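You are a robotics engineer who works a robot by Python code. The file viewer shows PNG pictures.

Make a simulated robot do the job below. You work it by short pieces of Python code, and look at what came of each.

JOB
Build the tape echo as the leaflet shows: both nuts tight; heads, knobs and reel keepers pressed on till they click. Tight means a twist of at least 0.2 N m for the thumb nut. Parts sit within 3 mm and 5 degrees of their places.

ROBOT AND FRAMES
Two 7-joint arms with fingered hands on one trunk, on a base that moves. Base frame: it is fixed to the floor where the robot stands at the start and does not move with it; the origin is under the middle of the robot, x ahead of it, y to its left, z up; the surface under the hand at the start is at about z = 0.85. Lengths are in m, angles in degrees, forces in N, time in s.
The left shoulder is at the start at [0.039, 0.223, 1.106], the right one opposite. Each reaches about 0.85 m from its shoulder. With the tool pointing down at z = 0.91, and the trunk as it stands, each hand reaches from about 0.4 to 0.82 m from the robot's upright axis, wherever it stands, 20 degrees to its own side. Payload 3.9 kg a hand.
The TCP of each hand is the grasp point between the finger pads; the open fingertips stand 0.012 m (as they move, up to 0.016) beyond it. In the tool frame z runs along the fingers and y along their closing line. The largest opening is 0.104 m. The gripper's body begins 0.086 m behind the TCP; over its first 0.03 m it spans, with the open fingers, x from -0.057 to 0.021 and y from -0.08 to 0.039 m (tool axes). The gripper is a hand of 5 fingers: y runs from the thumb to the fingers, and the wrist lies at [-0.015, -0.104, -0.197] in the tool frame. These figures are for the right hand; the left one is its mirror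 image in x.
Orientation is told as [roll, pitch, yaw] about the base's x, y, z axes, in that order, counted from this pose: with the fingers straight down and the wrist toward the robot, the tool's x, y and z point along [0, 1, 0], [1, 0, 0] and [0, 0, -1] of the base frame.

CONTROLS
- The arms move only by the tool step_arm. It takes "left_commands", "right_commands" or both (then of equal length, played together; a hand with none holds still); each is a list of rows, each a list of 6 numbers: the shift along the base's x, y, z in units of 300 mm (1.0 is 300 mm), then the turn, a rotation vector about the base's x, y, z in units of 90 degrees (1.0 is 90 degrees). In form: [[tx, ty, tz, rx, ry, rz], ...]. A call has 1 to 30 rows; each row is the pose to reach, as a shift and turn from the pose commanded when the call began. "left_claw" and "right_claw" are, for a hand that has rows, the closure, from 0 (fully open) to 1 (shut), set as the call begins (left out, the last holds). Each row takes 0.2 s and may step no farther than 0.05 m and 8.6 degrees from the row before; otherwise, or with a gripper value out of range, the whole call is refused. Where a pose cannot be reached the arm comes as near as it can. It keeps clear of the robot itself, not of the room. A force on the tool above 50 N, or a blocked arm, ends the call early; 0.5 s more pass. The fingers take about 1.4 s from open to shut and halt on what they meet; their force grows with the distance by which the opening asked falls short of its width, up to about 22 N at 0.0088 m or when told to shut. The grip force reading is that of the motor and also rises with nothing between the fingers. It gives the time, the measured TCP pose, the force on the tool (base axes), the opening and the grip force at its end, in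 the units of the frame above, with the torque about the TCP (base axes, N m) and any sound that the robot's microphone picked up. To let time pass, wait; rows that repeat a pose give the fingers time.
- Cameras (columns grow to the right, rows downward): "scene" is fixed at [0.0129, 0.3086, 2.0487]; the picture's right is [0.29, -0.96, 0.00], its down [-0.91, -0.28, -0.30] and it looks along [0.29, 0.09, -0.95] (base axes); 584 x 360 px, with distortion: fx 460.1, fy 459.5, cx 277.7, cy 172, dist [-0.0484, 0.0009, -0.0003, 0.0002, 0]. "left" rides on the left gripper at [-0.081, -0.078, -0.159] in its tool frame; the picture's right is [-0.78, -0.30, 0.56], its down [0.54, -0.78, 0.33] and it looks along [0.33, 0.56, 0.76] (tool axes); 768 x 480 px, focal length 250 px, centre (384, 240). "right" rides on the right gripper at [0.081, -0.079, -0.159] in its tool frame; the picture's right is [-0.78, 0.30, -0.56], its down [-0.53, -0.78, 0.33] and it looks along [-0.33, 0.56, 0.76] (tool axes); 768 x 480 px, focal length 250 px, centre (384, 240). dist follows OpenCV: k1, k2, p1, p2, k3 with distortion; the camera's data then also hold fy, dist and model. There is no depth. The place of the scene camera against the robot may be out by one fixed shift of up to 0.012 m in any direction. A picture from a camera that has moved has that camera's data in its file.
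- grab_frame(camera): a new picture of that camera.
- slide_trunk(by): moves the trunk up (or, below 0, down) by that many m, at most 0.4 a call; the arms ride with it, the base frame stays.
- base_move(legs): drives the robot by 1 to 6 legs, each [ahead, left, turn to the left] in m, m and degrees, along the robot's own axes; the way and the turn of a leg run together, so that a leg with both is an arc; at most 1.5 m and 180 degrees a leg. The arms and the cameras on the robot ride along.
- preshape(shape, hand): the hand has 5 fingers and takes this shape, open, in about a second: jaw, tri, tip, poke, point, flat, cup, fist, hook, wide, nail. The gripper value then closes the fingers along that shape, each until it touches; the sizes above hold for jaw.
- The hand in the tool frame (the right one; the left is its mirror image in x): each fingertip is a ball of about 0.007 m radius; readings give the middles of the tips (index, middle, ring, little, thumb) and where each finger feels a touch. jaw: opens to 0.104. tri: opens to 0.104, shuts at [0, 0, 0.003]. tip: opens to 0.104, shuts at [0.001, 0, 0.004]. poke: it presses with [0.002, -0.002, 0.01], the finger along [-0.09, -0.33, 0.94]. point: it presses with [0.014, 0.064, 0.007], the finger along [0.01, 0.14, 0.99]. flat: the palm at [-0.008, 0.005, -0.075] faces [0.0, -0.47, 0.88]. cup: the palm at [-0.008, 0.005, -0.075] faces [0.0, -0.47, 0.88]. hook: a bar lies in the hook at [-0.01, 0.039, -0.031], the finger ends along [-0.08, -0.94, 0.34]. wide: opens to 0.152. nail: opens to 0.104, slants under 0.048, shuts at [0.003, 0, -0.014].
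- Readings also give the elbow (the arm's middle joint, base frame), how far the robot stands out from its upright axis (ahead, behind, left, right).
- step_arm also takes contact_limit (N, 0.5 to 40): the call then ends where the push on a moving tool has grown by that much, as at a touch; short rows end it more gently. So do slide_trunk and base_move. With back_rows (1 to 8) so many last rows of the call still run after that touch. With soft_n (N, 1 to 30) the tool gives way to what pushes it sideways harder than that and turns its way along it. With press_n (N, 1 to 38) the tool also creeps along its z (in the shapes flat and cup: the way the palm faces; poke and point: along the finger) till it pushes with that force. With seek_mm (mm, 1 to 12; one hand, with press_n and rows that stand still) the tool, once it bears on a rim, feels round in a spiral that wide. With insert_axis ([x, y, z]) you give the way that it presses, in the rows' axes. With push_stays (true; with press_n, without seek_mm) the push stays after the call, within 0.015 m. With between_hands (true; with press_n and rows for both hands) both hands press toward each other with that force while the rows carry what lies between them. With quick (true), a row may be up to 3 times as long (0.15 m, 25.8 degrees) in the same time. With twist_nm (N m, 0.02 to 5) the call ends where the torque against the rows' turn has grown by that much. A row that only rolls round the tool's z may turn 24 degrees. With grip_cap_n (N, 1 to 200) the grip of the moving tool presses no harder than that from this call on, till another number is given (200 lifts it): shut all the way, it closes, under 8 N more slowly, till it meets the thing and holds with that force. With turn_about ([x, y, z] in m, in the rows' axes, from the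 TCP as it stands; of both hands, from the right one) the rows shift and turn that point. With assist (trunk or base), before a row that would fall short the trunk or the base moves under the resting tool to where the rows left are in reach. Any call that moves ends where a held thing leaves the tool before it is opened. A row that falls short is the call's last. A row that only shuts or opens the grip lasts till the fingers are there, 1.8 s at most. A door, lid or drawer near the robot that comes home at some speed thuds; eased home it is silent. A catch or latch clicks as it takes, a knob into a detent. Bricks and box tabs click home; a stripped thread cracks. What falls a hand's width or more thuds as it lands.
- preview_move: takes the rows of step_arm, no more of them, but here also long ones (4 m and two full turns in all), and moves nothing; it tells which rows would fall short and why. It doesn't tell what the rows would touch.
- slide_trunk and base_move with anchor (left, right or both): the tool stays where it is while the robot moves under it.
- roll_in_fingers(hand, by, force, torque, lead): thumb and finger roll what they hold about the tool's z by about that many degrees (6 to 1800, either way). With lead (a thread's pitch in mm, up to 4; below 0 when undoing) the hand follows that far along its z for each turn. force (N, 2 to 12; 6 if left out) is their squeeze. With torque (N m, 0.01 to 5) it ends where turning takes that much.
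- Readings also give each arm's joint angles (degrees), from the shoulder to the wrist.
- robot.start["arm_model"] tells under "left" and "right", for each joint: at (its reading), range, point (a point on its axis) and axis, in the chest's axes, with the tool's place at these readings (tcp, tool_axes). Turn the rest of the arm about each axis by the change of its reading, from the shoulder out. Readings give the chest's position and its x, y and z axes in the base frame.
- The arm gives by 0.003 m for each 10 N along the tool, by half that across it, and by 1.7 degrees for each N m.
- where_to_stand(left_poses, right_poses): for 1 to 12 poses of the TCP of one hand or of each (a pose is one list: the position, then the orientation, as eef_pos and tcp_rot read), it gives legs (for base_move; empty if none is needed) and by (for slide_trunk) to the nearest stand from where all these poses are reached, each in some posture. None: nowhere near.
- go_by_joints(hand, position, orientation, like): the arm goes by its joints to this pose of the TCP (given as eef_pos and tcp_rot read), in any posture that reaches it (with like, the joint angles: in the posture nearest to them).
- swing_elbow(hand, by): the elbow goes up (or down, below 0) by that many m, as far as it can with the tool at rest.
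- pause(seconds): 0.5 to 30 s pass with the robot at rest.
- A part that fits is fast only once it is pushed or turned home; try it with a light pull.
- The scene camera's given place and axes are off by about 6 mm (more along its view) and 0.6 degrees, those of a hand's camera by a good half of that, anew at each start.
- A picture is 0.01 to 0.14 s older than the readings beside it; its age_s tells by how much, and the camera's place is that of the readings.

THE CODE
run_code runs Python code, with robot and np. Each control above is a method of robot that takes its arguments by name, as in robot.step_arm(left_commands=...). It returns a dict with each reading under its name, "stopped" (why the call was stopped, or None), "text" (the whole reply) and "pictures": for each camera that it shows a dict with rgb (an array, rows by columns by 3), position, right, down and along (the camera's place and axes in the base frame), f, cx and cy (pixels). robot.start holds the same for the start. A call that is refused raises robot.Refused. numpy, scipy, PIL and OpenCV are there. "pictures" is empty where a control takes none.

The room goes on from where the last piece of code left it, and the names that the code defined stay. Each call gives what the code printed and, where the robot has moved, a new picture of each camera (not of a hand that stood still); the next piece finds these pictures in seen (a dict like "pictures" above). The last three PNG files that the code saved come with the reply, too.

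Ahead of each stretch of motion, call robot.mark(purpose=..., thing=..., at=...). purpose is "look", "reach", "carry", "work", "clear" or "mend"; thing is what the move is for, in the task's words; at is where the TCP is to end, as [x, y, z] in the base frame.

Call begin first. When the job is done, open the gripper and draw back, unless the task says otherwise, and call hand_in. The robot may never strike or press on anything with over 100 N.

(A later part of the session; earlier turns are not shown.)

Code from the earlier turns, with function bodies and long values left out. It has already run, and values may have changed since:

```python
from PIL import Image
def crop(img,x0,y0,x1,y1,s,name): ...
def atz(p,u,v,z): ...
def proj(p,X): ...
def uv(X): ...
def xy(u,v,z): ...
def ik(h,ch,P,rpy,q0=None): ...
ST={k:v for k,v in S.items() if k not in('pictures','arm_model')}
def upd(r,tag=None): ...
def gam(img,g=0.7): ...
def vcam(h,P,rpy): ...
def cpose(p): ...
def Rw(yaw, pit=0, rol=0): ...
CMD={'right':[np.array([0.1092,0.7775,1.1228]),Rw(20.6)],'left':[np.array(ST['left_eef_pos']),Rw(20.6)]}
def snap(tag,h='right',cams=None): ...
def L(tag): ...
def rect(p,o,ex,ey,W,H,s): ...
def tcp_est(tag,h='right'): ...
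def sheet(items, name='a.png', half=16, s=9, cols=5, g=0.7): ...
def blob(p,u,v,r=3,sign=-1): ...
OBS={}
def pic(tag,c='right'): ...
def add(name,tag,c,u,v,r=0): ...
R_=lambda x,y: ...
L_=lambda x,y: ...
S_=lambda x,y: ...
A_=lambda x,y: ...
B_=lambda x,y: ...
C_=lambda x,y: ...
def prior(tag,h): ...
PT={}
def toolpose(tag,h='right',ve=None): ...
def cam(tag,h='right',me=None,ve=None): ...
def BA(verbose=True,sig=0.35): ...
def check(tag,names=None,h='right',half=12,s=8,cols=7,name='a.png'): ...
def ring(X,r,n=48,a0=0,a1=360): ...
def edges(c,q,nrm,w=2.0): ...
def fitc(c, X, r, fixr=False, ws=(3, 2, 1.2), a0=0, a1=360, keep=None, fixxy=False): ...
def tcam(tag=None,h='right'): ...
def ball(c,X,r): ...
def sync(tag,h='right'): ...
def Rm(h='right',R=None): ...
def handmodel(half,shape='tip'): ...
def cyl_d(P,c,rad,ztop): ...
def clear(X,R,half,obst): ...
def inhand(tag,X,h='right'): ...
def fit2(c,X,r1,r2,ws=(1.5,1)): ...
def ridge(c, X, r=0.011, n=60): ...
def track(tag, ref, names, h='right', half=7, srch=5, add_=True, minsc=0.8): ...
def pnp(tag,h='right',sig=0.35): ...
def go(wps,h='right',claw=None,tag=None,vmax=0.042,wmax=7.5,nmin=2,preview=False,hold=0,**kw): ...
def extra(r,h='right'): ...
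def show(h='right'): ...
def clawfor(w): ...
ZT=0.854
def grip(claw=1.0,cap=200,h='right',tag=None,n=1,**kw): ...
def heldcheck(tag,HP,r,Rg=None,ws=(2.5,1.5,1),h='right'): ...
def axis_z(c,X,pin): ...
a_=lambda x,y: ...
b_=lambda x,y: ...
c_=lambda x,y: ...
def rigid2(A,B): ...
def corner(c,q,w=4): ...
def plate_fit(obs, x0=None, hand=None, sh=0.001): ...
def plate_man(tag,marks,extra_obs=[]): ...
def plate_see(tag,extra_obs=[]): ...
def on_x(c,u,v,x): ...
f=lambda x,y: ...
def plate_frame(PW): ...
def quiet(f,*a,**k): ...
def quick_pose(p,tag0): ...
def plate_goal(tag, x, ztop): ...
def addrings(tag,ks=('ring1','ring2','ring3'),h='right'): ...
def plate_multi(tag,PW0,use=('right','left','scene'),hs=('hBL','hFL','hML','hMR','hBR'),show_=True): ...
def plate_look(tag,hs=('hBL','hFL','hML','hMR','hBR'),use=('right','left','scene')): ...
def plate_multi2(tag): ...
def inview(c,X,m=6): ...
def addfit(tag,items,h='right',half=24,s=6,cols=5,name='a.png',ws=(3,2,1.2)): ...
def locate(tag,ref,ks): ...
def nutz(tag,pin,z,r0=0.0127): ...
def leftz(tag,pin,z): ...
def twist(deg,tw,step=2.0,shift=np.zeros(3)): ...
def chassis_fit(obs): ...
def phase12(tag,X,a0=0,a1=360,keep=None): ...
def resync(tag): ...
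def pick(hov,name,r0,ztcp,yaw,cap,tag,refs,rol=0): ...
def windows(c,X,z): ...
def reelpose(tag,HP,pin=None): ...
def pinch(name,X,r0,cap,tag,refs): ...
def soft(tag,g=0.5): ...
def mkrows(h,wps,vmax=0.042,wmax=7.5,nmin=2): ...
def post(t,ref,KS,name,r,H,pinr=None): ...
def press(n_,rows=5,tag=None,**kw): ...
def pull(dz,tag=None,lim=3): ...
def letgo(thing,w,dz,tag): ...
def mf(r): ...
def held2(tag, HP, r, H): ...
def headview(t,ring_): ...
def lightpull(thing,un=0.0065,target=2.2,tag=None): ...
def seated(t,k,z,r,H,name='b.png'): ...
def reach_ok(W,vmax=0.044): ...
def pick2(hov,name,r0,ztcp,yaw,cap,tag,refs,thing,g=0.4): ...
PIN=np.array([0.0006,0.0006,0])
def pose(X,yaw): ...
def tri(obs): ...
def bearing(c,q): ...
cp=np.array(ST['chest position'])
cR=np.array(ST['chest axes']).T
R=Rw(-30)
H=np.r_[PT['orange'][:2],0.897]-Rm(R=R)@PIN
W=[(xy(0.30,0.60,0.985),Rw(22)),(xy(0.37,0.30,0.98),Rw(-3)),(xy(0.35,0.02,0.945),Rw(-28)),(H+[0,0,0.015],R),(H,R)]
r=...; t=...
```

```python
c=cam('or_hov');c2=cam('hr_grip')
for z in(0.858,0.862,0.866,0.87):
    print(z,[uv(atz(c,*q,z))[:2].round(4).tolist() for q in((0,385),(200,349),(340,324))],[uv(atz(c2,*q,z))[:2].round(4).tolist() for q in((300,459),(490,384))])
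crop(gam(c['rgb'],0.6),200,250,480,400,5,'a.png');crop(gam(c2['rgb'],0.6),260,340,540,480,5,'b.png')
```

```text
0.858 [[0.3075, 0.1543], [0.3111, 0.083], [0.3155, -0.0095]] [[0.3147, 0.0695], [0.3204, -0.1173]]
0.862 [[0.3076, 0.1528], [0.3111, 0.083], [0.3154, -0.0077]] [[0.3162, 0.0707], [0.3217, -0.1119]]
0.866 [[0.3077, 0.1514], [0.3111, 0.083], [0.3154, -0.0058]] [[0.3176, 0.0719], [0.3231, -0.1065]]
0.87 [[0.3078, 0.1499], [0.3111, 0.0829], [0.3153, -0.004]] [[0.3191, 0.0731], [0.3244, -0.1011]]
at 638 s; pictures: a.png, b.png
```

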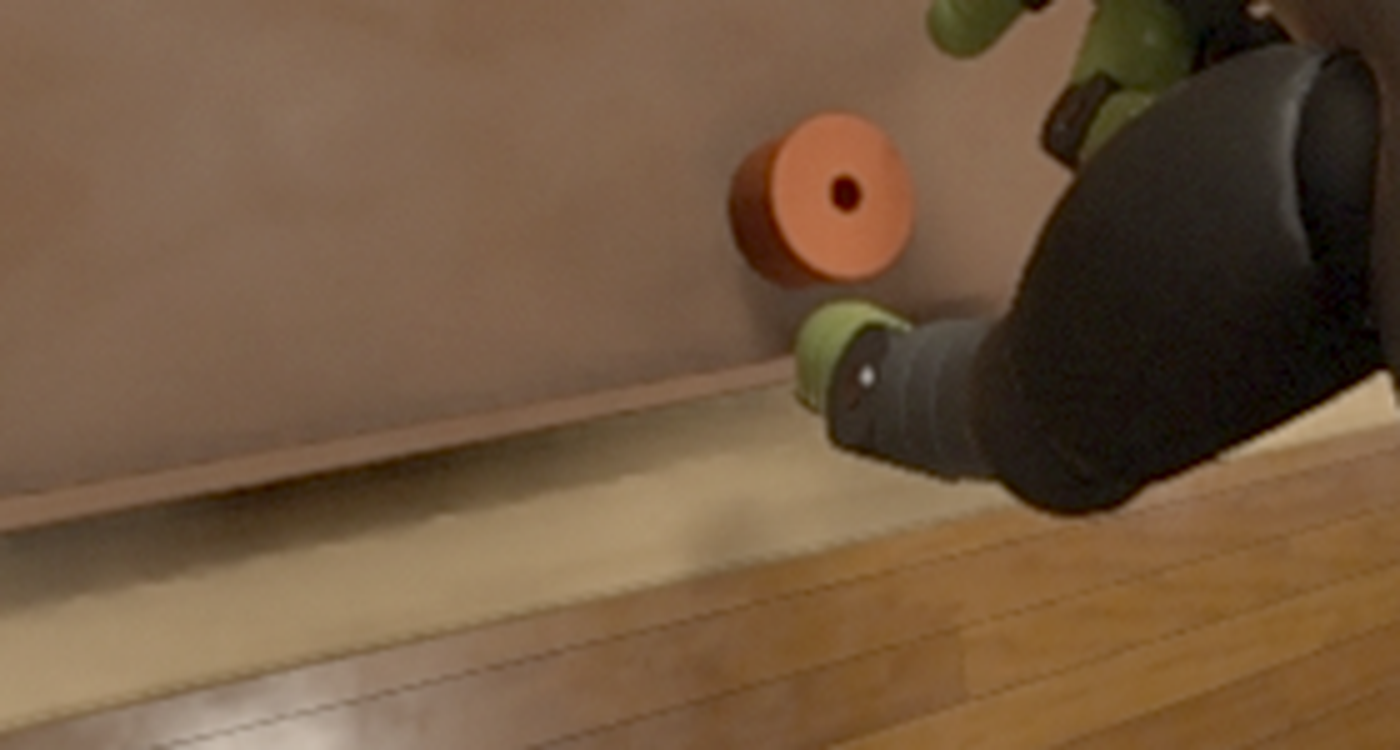

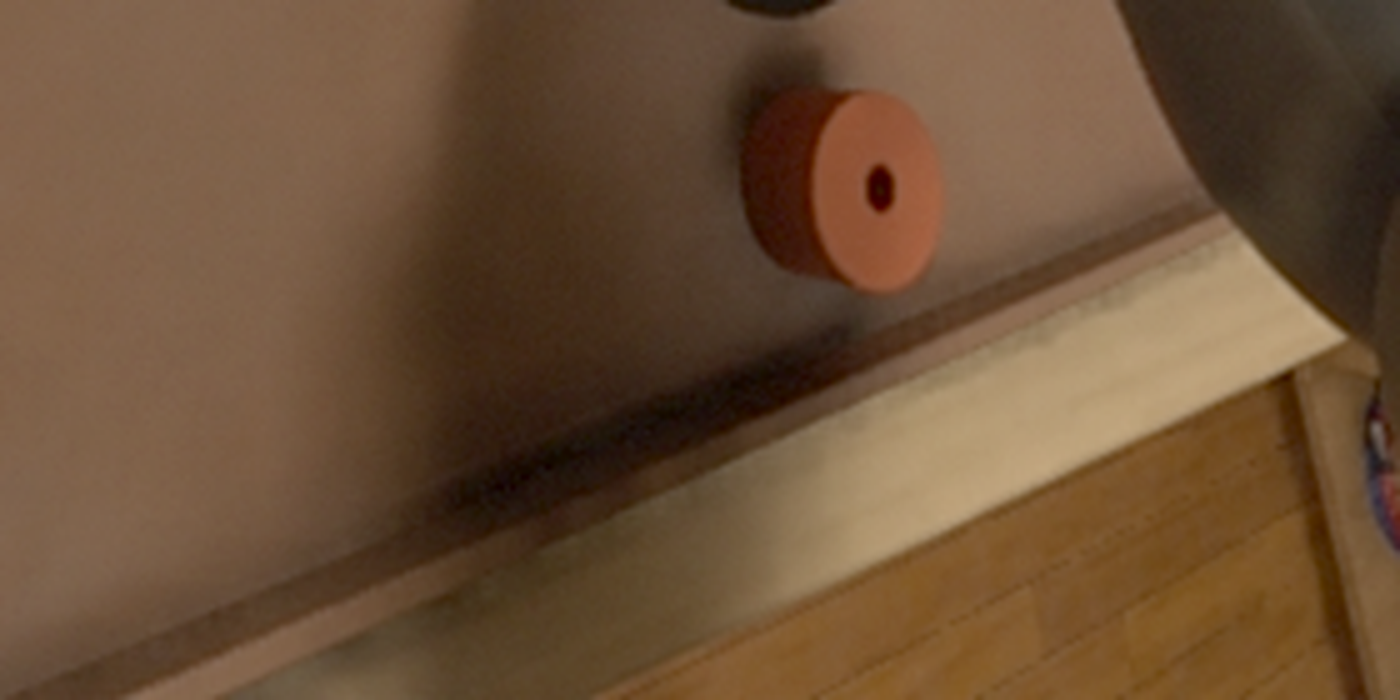

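```python
cp=np.array(ST['chest position']);cR=np.array(ST['chest axes']).T
for k,z,yw in(('orange',0.87,-62),('guide1',0.87,-55),('guide1',0.87,-60),('guide1',0.87,-65),('guide1',0.91,-60)):
    q,e,m,el=ik('right',(cp,cR),np.r_[PT[k][:2],z],[0,0,21+yw],q0=np.array(ST['right_joint angles']));print(k,z,yw,'err',round(e,1),'margin',round(m,1),q.round(),el.round(2))
c=cam(t);X,rr,_=fitc(c,PT['orange'],0.014);soft(t,0.4);R=Rw(-62);PIN=np.array([0.0003,0.0006,0])
Xg=np.r_[X[:2],0.8700]-Rm(R=R)@PIN;W=[(Xg+[0,0,0.018],R),(Xg+[0,0,0.015],R)]
if reach_ok(W,0.01):
    r=go(W,vmax=0.01,claw=clawfor(0.044),tag='or_hov2');t='or_hov2'
    HP=pick2(t,'orange',0.014,0.8700,-62,10,'or_grip',[],'orange pinch roller',g=0.5)
```

```text
orange 0.87 -62 err 0.0 margin 20.7 [  46.  111.  -57.  123. -122.   78.  -70.] [ 0.04 -0.1   1.18]
guide1 0.87 -55 err 0.0 margin 8.3 [  63.   89.  -62.  136. -126.  106.  -61.] [ 0.12 -0.09  1.09]
guide1 0.87 -60 err 0.0 margin 6.2 [  80.   87.  -79.  134. -125.  109.  -56.] [ 0.13 -0.08  1.09]
guide1 0.87 -65 err 0.0 margin 3.8 [  89.   86.  -88.  133. -122.  111.  -51.] [ 0.14 -0.08  1.09]
guide1 0.91 -60 err 0.0 margin 1.0 [  90.   88.  -80.  135. -119.  114.  -60.] [ 0.13 -0.08  1.09]
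soft sync [ 1.1 -0.2  0.9]
7 rows: every row is in reach
right t 639.5 uv [ 0.3395 -0.0317  0.8855] rot [0.1, 0.0, -41.3] Fuv [ 0.4 -0.   0.1] T [0.02, 0.01, 0.04] w 0.0432 gf 0.0 stop 
soft sync [-1.2  0.1  0.5]
right t 640.6 uv [ 0.3396 -0.0314  0.87  ] rot [0.2, 0.0, -41.2] Fuv [ 0.4 -1.  -0.2] T [0.0, -0.02, 0.01] w 0.0432 gf 0.0 stop 
before pinch, in hand [ 0.6  0.7 -2.9] d 28.0
right t 642.9 uv [ 0.3395 -0.0314  0.8702] rot [0.2, 0.0, -41.2] Fuv [ 0.5 -0.4 -0.2] T [0.02, 0.04, -0.02] w 0.0209 gf 10.3 stop 
   right_mean force: [0.05, 0.2, 0.05]
   right_touch: [[0.0011, 0.0121, 0.0049], -, -, -, [-0.0011, -0.0129, 0.0025]]
  tips [-0.0007, 0.017, 0.0044] [0.0001, -0.0189, 0.0026]
part [ 0.3394 -0.0306  0.8723] d 28.0 in hand [ 0.1 -0.8 -2.7]
at 643 s; pictures: scene, right, b.png
```

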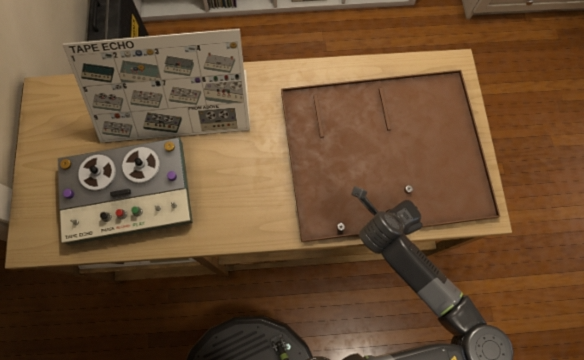

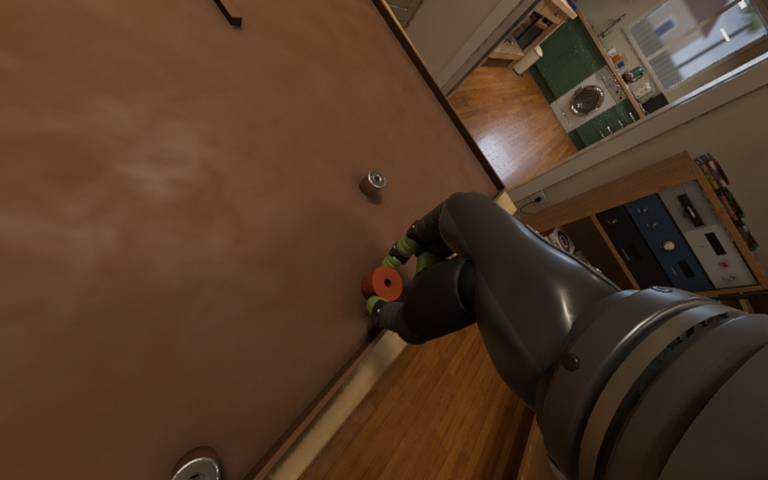

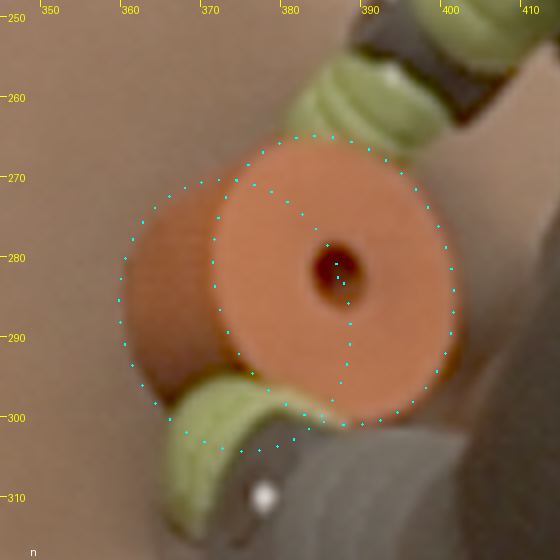

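```python
soft('or_grip');P=CMD['right'][0].copy();HO=0.0183;R=Rw(25);T=PT['pP']+[0,0,HO+0.006]-Rm(R=R)@HP
robot.mark(purpose='carry',thing='orange pinch roller to its pin',at=T.tolist())
W=[(P+[0,0,0.008],None),(P+[0,0,0.035],None),(xy(0.365,0.03,0.955),Rw(-45)),(xy(0.41,0.28,0.985),Rw(-8)),(xy(0.408,0.53,0.985),Rw(22)),(T+[0,0,0.02],R),(T,R)]
def rollview(t,pin,r,H,rb):
    c=cam(t);P,R=toolpose(t);Xh=P+R@HP
    Xt,rr,_=fitc(c,Xh,rb,ws=(2,1.5,1));X2,r2,_=fitc(c,Xh,r,ws=(2,1.5,1));q1=proj(c,Xt-[0,0,H])
    Xb,_,e2=fitc(c,X2-[0,0,H],r,fixr=True,ws=(2,1.5,1),keep=lambda q:(q[:,0]<q1[0]-2)&(q[:,1]<q1[1]+5))
    print('bore shift',(R.T@(Xt-Xh)*1000).round(1),'d',round(rr*2000,1),'rim shift',(R.T@(X2-Xh)*1000).round(1),'d',round(r2*2000,1),'bottom vs top',(R.T@(Xb-X2)*1000).round(1))
    print('top',uv(Xt),'to pin: bore',(uv(PT[pin]-Xt)*1000).round(1),'rim',(uv(PT[pin]-X2)*1000).round(1),'bottom',(uv(PT[pin]-Xb)*1000).round(1),'measured - cmd',(uv(P-CMD['right'][0])*1000).round(1))
    sheet([('n',c,375,283,[proj(c,ring(X2,r,40)),proj(c,ring(Xb,r,40)),proj(c,Xt),proj(c,ring(PT[pin],0.0027,14)),proj(c,ring(np.r_[PT[pin][:2],0.8975],0.0027,14))]),('n',c,375,283,[proj(c,Xt)])],'a.png',half=36,s=9,g=0.5);return Xt,X2,Xb
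if reach_ok(W,0.042):
    r=go(W,vmax=0.042,claw=1.0,tag='or_pin');t='or_pin'
    for k in('hR','hG','hB'): OBS.setdefault(k,{})
    PT['hB']=np.r_[PT['ring1'][:2],0.921];PT['hR']=np.r_[PT['ring2'][:2],0.921];PT['hG']=np.r_[PT['ring3'][:2],0.921]
    KS=['gL','gR','kL','cFL'];locate(t,'hg_pin',KS)
    print(check(t,['gL','gR','kL','kR','hB','hR','hG','cFL','cFR','studL'],name='b.png'))
    Xt,X2,Xb=rollview(t,'pP',0.014,HO,0.0031)
```

```text
soft sync [-0.4  0.3 -0.5]
22 rows: every row is in reach
right t 648.4 uv [0.4071 0.5734 0.9425] rot [0.1, 0.0, 45.8] Fuv [0.1 0.4 0.8] T [-0.04, 0.02, 0.01] w 0.0209 gf 10.3 stop 
   right_touch: [[0.0008, 0.0131, 0.0033], -, -, -, [-0.0002, -0.0121, 0.0033]]
{'gL': ([-0.75, 0.75], 0.96), 'gR': ([-5.0, 5.0], 0.09), 'kL': ([-1.0, 0.0], 0.98), 'cFL': ([-1.25, 0.5], 0.95)}
pnp [ 0.4 -0.3  0.6] [ 0.02  0.02 -0.05] {'cFL': [0.0, 0.1], 'gL': [-0.1, -0.5], 'kL': [0.3, 0.5]}
{'gL': array([181.6,  74.4]), 'gR': array([402.1, 323.2]), 'kL': array([352.7, 101.3]), 'kR': array([422.4, 189.6]), 'hB': array([258.9, 163.1]), 'hR': array([294.3, 203.1]), 'hG': array([327.9, 241.2]), 'cFL': array([73.7, 70.9]), 'cFR': array([381.7, 394.6]), 'studL': array([316.8,  52.3])}
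bore shift [0.1 0.3 0. ] d 6.7 rim shift [0.4 0.2 0. ] d 27.5 bottom vs top [-1.   0.2 18.3]
top [0.4078 0.5732 0.9461] to pin: bore [ -1.    0.4 -23.8] rim [ -0.7   0.2 -23.8] bottom [-1.3  0.9 -5.5] measured - cmd [ 0.7 -0.6 -0.5]
at 648 s; pictures: scene, right, b.png, a.png
```

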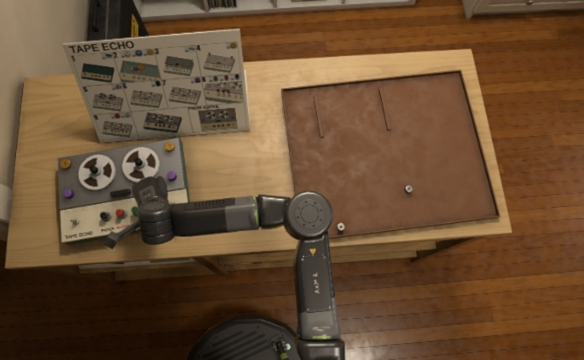

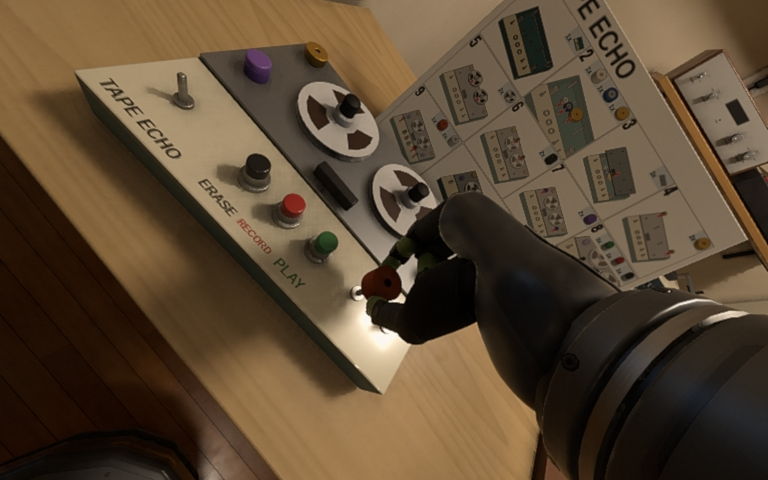

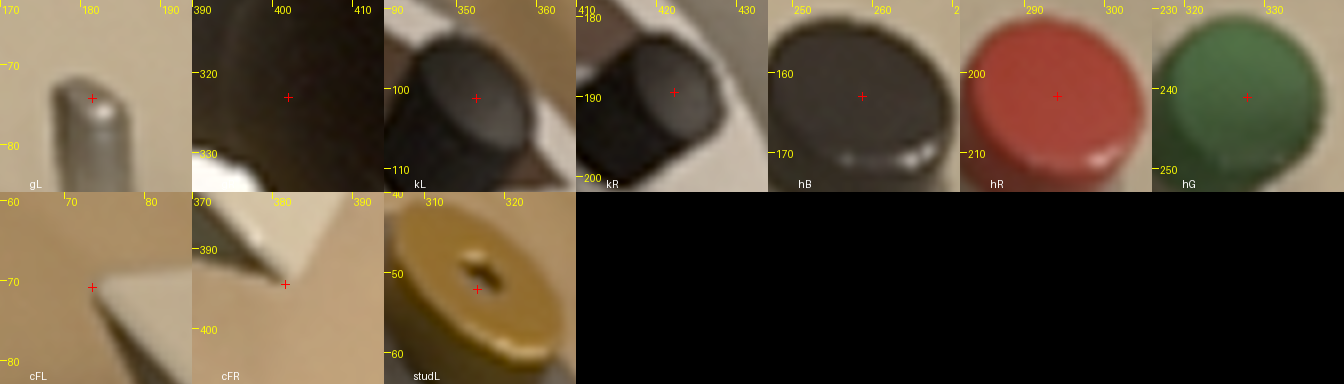

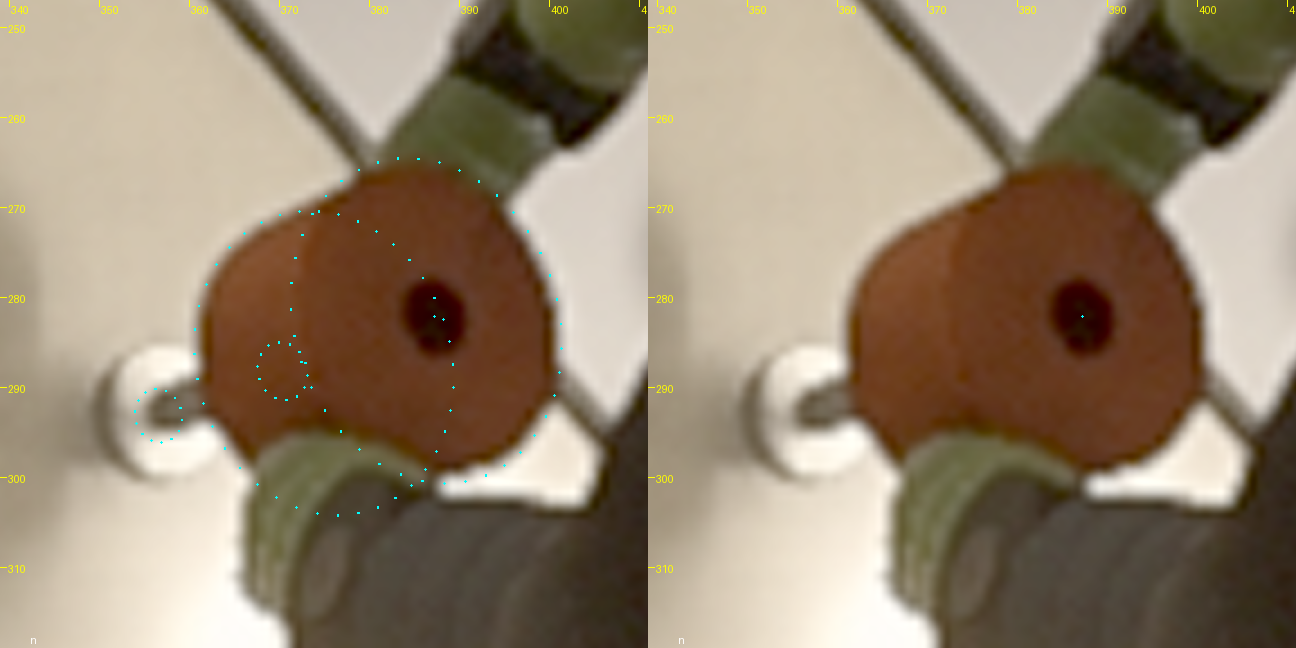

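```python
addfit(t,[('hB',0.0088),('hR',0.0088),('hG',0.0088),('kR',0.0086)],ws=(2,1.5,1),half=20,s=6,cols=5,name='b.png');add('cFR',t,'right',382.2,394.7);pnp(t)
Xt,X2,Xb=rollview(t,'pP',0.014,HO,0.0032)
Xc=0.7*Xt+0.3*(Xb+[0,0,HO]);HP=inhand(t,Xc);soft(t);T=np.r_[PT['pP'][:2],0.8985+HO]-toolpose(t)[1]@HP;P=CMD['right'][0].copy();print(uv(T-P)*1000)
robot.mark(purpose='carry',thing='orange pinch roller onto its pin',at=T.tolist())
r=go([(np.r_[T[:2],P[2]-0.003],None),(np.r_[T[:2],P[2]-0.012],None),(T-[0,0,0.001],None)],vmax=0.0035,contact_limit=2.5,tag='or_in');t='or_in'
KS=['gL','kL','kR','hB','hR','hG','cFL','cFR'];locate(t,'or_pin',KS);Xt,X2,Xb=rollview(t,'pP',0.014,HO,0.0032)
```

```text
hB [0.  0.4 0. ] 17.1  | hR [0.3 0.3 0. ] 17.1  | hG [0.1 0.3 0. ] 17.6  | kR [1.6 0.5 0. ] 17.2  | 
pnp [ 0.4 -0.5  0.3] [ 0.08  0.07 -0.06] {'cFL': [0.0, -0.0], 'cFR': [-0.2, -0.2], 'gL': [-0.2, -0.7], 'kL': [0.3, 0.2], 'kR': [-0.3, 0.6], 'hR': [-0.0, 0.2], 'hG': [0.2, 0.1], 'hB': [0.3, 0.1]}
bore shift [0.1 0.3 0. ] d 6.7 rim shift [0.4 0.2 0. ] d 27.5 bottom vs top [-1.   0.2 18.3]
top [0.4077 0.5731 0.9457] to pin: bore [ -0.9   0.5 -23.5] rim [ -0.6   0.4 -23.5] bottom [-1.2  1.1 -5.2] measured - cmd [ 0.6 -0.8 -0.8]
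soft sync [ 0.6 -0.8 -0.8]
[ -0.6795   0.3061 -29.3542]
right t 650.8 uv [0.4079 0.5744 0.914 ] rot [0.1, 0.0, 45.8] Fuv [-0.3  0.9  1.8] T [0.01, -0.02, 0.0] w 0.021 gf 10.3 stop 
   right_touch: [[0.0009, 0.0133, 0.0041], -, -, -, [-0.0001, -0.0127, 0.0031]]
{'gL': ([-1.0, -0.25], 0.98), 'kL': ([-1.25, -1.0], 0.98), 'kR': ([0.0, -1.0], 0.95), 'hB': ([-5.0, -0.25], 0.36), 'hR': ([-0.75, -0.75], 0.69), 'hG': ([-3.75, -2.0], 0.97), 'cFL': ([-0.75, -0.5], 0.98), 'cFR': ([-1.0, -0.5], 0.98)}
pnp [ 0.2 -1.2  0.1] [0.12 0.12 0.03] {'cFL': [0.0, 0.1], 'cFR': [-0.1, -0.6], 'gL': [-0.5, -1.2], 'kL': [0.5, 0.4], 'kR': [-1.1, 0.7], 'hG': [2.7, 0.9]}
bore shift [-0.  -0.2 -0. ] d 6.2 rim shift [ 0.6 -0.2  0. ] d 27.7 bottom vs top [-0.8  0.3 18.3]
top [0.4076 0.5728 0.9163] to pin: bore [-0.8  0.9  6. ] rim [-0.6  0.3  6. ] bottom [-1.2  0.8 24.3] measured - cmd [ 1.  -0.8  0.5]
at 651 s; pictures: scene, right, b.png, a.png
```

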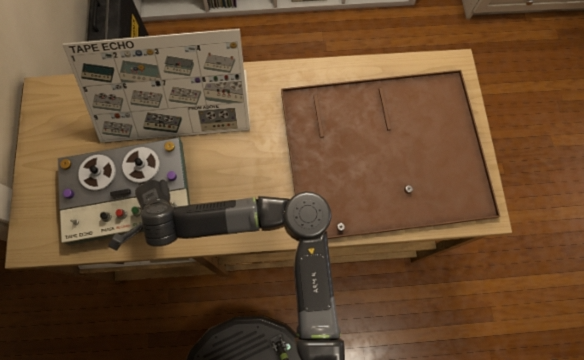

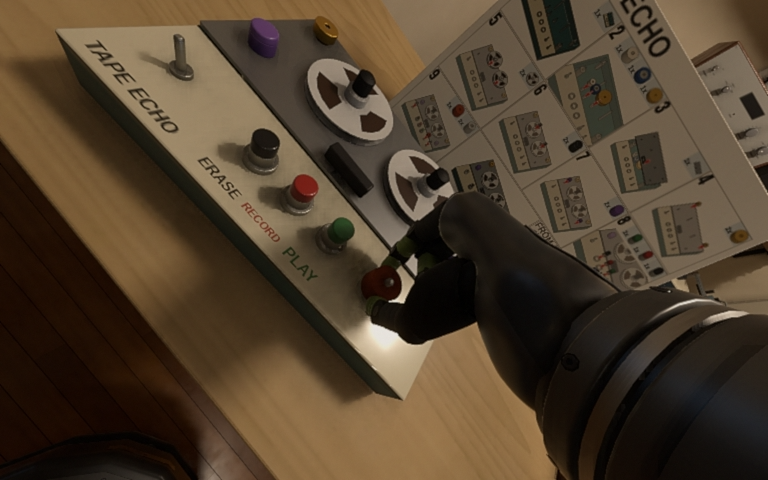

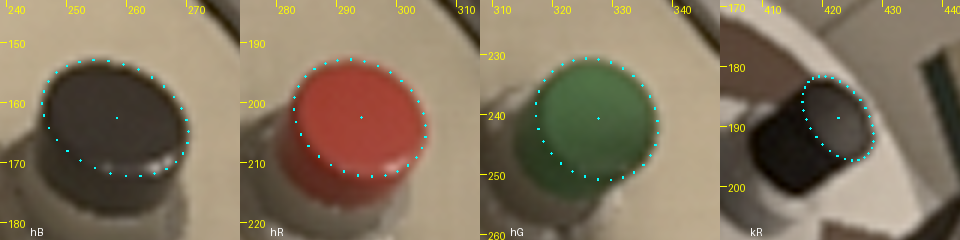

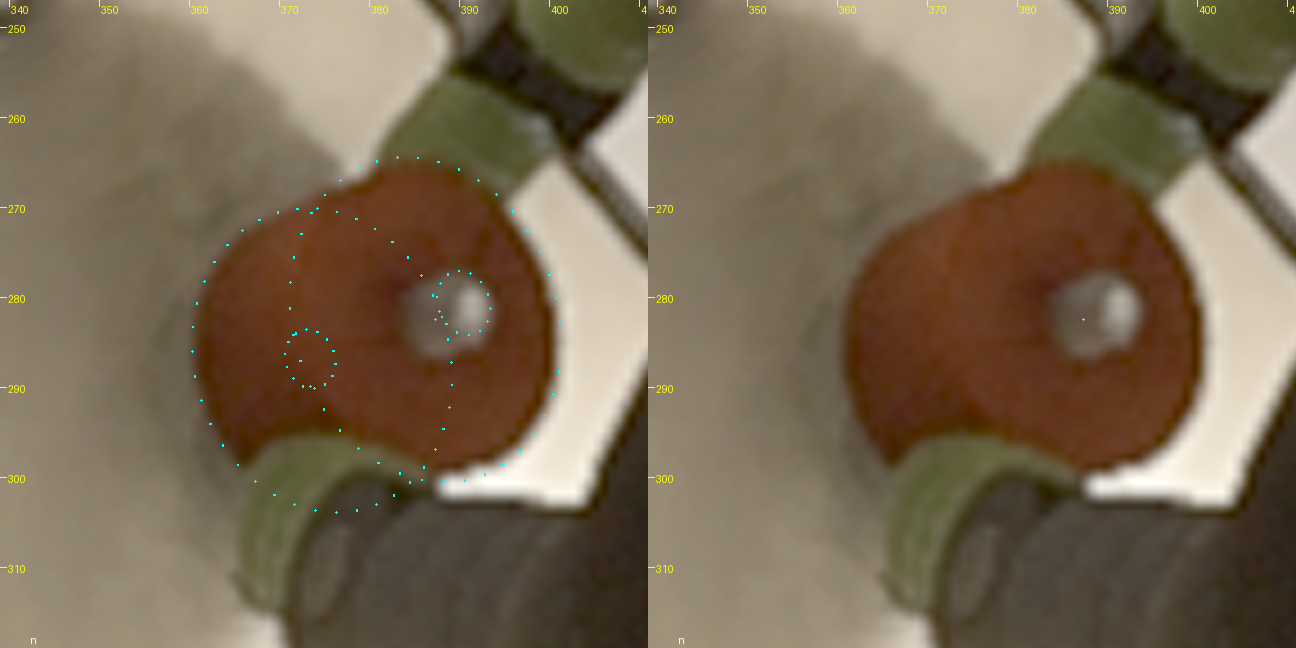

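```python
letgo('orange pinch roller',0.040,0.04,'or_up');t='or_up';KS=['gL','kL','kR','cFL','cFR'];locate(t,'or_pin',KS);resync(t)
seated(t,'pP',0.9167,0.014,HO)
R=Rw(-30);H=np.r_[PT['guide2'][:2],0.896]-Rm(R=R)@PIN
W=[(xy(0.41,0.52,0.98),Rw(21)),(xy(0.42,0.25,0.98),Rw(-3)),(xy(0.42,-0.04,0.945),Rw(-28)),(H+[0,0,0.015],R),(H,R)]
if reach_ok(W):
    robot.mark(purpose='reach',thing='first tape guide',at=H.tolist())
    r=go(W,vmax=0.044,claw=clawfor(0.036),tag='g2_hov');t='g2_hov'
    print('measured - cmd',(uv(toolpose(t)[0]-CMD['right'][0])*1000).round(1))
    # height and place of the guide from all views
    obs=[]
    for tg in('g2_hov','or_hov','or_grip','hb_hov','hb_grip','r2_hov','r2_grip'):
        c=cam(tg);X,rr,_=fitc(c,PT['guide2'],0.0088,ws=(3,2,1));obs.append((c,proj(c,X)));print(tg,(uv(X-PT['guide2'])*1000).round(1),round(rr*2000,1))
    Xn=tri(obs);print('guide2',uv(Xn))
    sheet([('g',c,*q,[proj(c,ring(Xn,0.0088,30)),proj(c,ring(np.r_[Xn[:2],ZT],0.0088,30))]) for c,q in obs],'a.png',half=30,s=5,cols=4,g=0.5)
```

```text
right t 653.8 uv [0.408  0.5738 0.9534] rot [0.1, 0.0, 45.8] Fuv [-0.2  0.4 -0.9] T [0.02, -0.01, 0.01] w 0.0385 gf 0.1 stop 
{'gL': ([-0.75, -1.0], 0.99), 'kL': ([-1.25, -1.0], 0.97), 'kR': ([-0.25, -0.75], 0.98), 'cFL': ([-0.75, -0.75], 0.99), 'cFR': ([-0.5, -0.75], 0.98)}
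pnp [-0.1 -0.8 -0.1] [ 0.03  0.05 -0.05] {'cFL': [-0.0, 0.1], 'cFR': [0.1, -0.2], 'gL': [-0.2, -0.4], 'kL': [1.0, 0.4], 'kR': [-0.4, 0.6]}
sync [ 1.1 -1.2  0. ] rot err [ 0.14  0.14 -0.26]
pP top off [ 0.6 -0.2  0. ] d 27.5
21 rows: every row is in reach
right t 659.1 uv [ 0.4176 -0.082   0.8945] rot [-0.3, -0.3, -8.7] Fuv [-0.4 -0.3 -0.4] T [0.04, 0.03, -0.02] w 0.0349 gf 0.0 stop 
measured - cmd [ 0.3  2.7 -1.6]
g2_hov [0.5 0.6 0. ] 18.6
or_hov [ 1.5 -0.   0. ] 17.4
or_grip [-0.1 -0.4  0. ] 17.0
hb_hov [-0.3 -0.8  0. ] 18.4
hb_grip [-0.7 -0.7  0. ] 18.4
r2_hov [ 0.  -0.2  0. ] 17.9
r2_grip [0.7 0.8 0. ] 17.5
guide2 [ 0.4181 -0.084   0.8713]
at 659 s; pictures: scene, right, b.png, a.png
```

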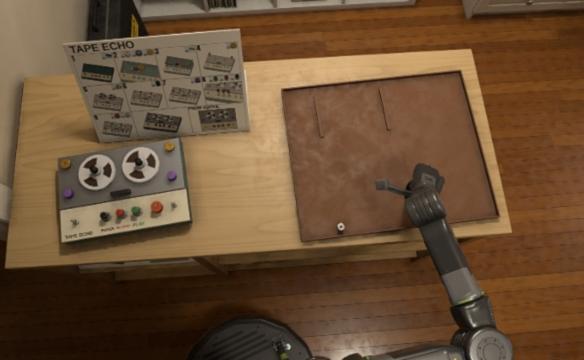

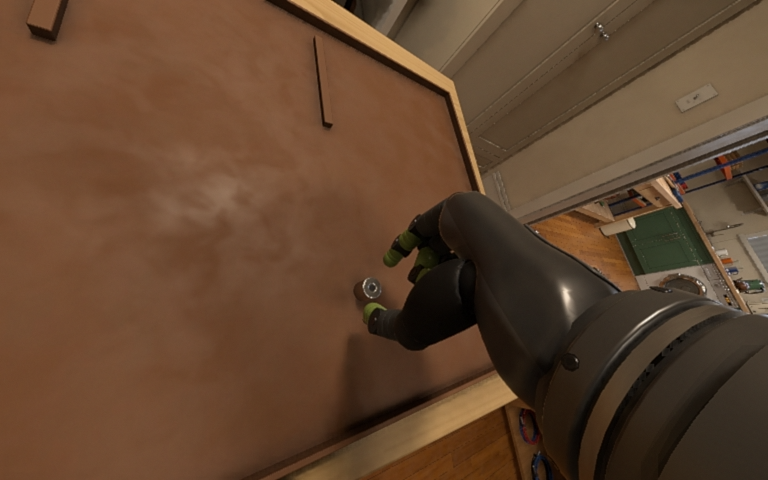

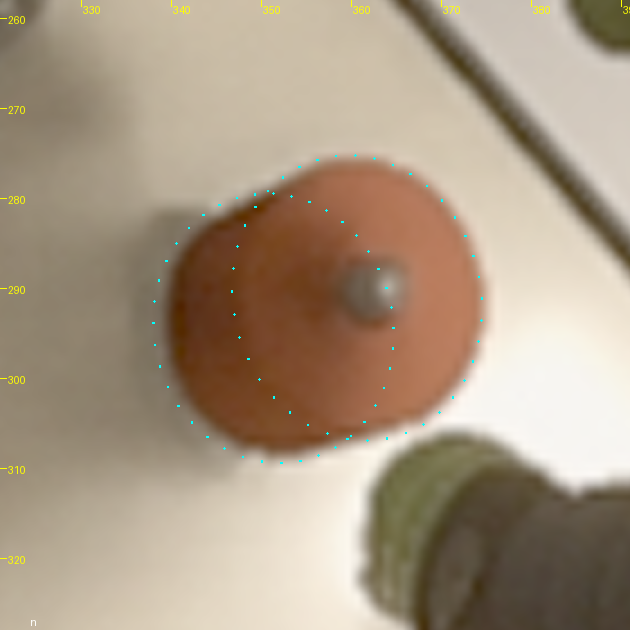

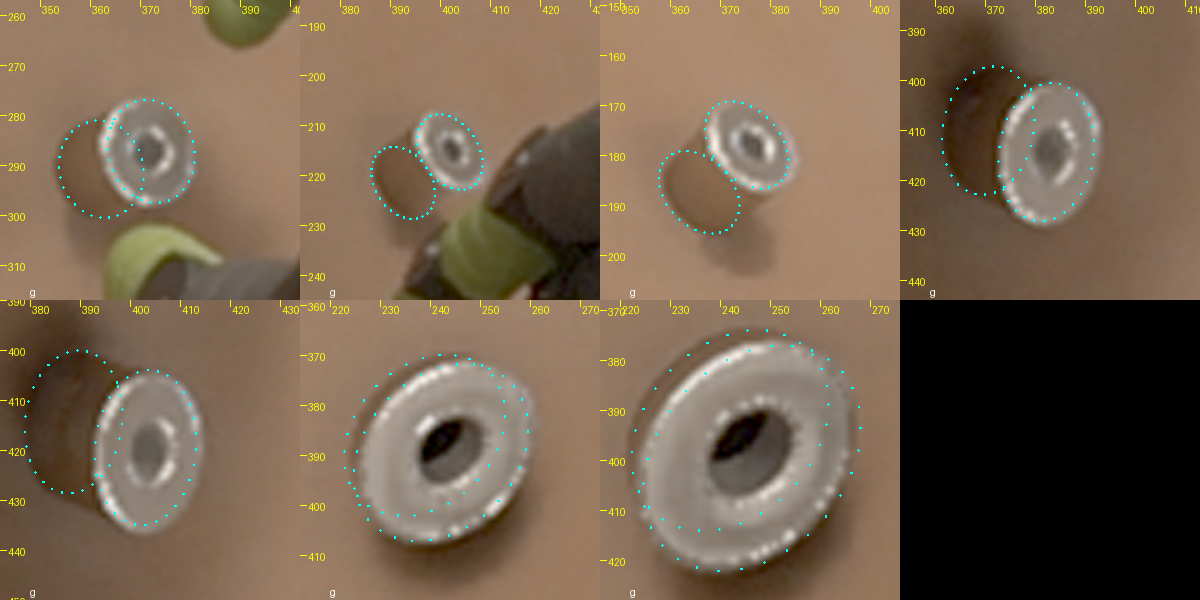

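```python
PT['guide2']=np.r_[Xn[:2],0.8718];HG=0.018
HP=pick2(t,'guide2',0.009,0.8700,-30,10,'g2_grip',[],'first tape guide',g=0.5)
```

```text
soft sync [ 0.3  2.7 -1.6]
right t 660.6 uv [ 0.4185 -0.0815  0.8706] rot [-0.3, -0.2, -8.7] Fuv [-0.3  0.6  0.4] T [-0.01, -0.01, 0.01] w 0.0349 gf 0.0 stop 
before pinch, in hand [-1.2  1.1 -1.3] d 18.6
right t 663.0 uv [ 0.4184 -0.0811  0.8705] rot [-0.2, -0.3, -8.7] Fuv [ 0.6 -0.7 -1.2] T [-0.03, -0.02, -0.02] w 0.0 gf 0.9 stop stopped in row 4 (right hand): the held thing left the tool; the commanded pose is now the
   right_mean force: [0.17, 0.1, 0.29]
  tips [0.0023, 0.0053, 0.0054] [0.0008, -0.0092, 0.0032]
part [ 0.4186 -0.0828  0.8718] d 16.4 in hand [-1.2  1.  -1.4]
at 663 s; pictures: scene, right, b.png
```

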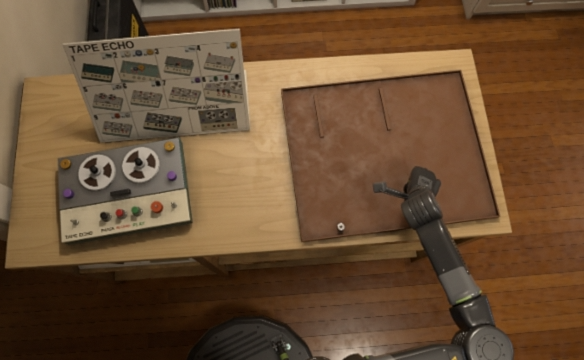

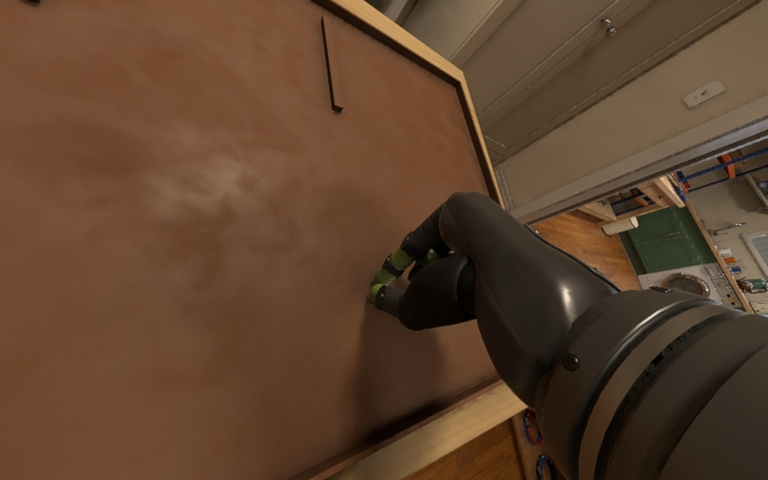

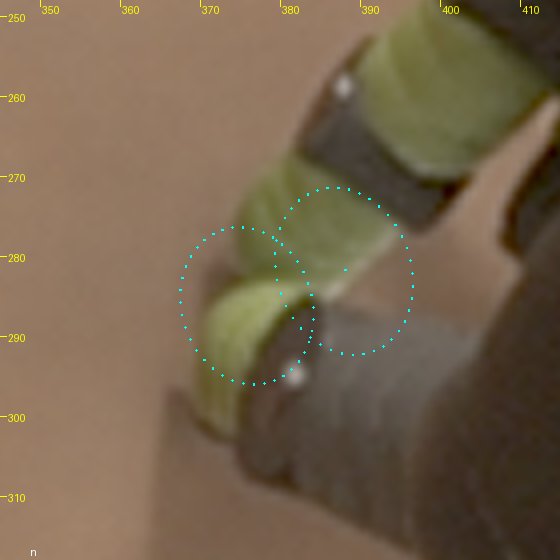

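```python
pc=snap('g2_lost',cams=['right','scene','left'])
crop(gam(pc['scene']['rgb'],0.7),270,120,540,330,5,'a.png')
A=gam(pic('g2_grip_dn','right')['rgb'],0.55).astype(np.uint8);B=gam(pc['right']['rgb'],0.55).astype(np.uint8)
im=Image.new('RGB',(1500,900));im.paste(Image.fromarray(A).crop((330,170,580,470)).resize((750,900),Image.LANCZOS),(0,0));im.paste(Image.fromarray(B).crop((330,170,580,470)).resize((750,900),Image.LANCZOS),(750,0));im.save('b.png')
Image.fromarray(gam(pc['left']['rgb'],0.6).astype(np.uint8)).resize((1536,960),Image.LANCZOS).save('c.png')
print(ST['text'] if 'text' in ST else '')
```

```text
clock: 663.0
left_eef_pos: [-0.2559, 0.8031, 1.1545]
left_tcp_rot: [-0.1, 0.0, 41.7]
left_ft_force: [0.6, 0.1, 0.6]
left_mean force: [-0.01, -0.06, -0.12]
left_wrist_torque: [-0.03, -0.02, -0.02]
left_grip_width: 0.1038
left_gripper_force: 0.0
left_shape: jaw
left_fingertips: [[-0.0056, 0.058, 0.0035], [0.0116, 0.0585, 0.0041], [0.0277, 0.0601, -0.0002], [0.043, 0.0562, -0.0187], [-0.0006, -0.0592, 0.0017]]
left_joint angles: [29.0, 110.2, 23.4, 122.0, 110.8, -86.2, 38.0]
left_elbow: [-0.6109, 0.7372, 1.2123]
right_eef_pos: [0.4197, 0.0742, 0.8705]
right_tcp_rot: [-0.2, -0.3, -8.7]
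right_ft_force: [0.8, -0.4, -1.2]
right_mean force: [0.17, 0.1, 0.29]
right_wrist_torque: [-0.03, -0.02, -0.02]
right_grip_width: 0.0
right_gripper_force: 0.9
right_shape: tip
right_fingertips: [[0.0023, 0.0053, 0.0054], [-0.0083, -0.0039, -0.0472], [-0.0237, -0.007, -0.0558], [-0.0361, -0.0087, -0.0613], [0.0008, -0.0092, 0.0032]]
right_joint angles: [102.4, 107.5, -98.5, 103.6, -122.1, 63.5, -125.7]
right_elbow: [0.0608, -0.0949, 1.0821]
right joints allow a turn about the tool's z of: [180.0, -30.0]
trunk travel left (down, up): [-0.213, 0.178]
robot x, y, heading: [-0.2728, 0.333, 41.7]
stands out: [0.4, 0.411, 0.605, 0.71]
chest position: [-0.2689, 0.3331, 1.0971]
chest axes: [[0.7414, 0.6615, -0.1131], [-0.6657, 0.7462, 0.0007], [0.0848, 0.0748, 0.9936]]
stopped in row 4 (right hand): the held thing left the tool; the commanded pose is now the measured one
at 663 s; pictures: a.png, b.png, c.png
```

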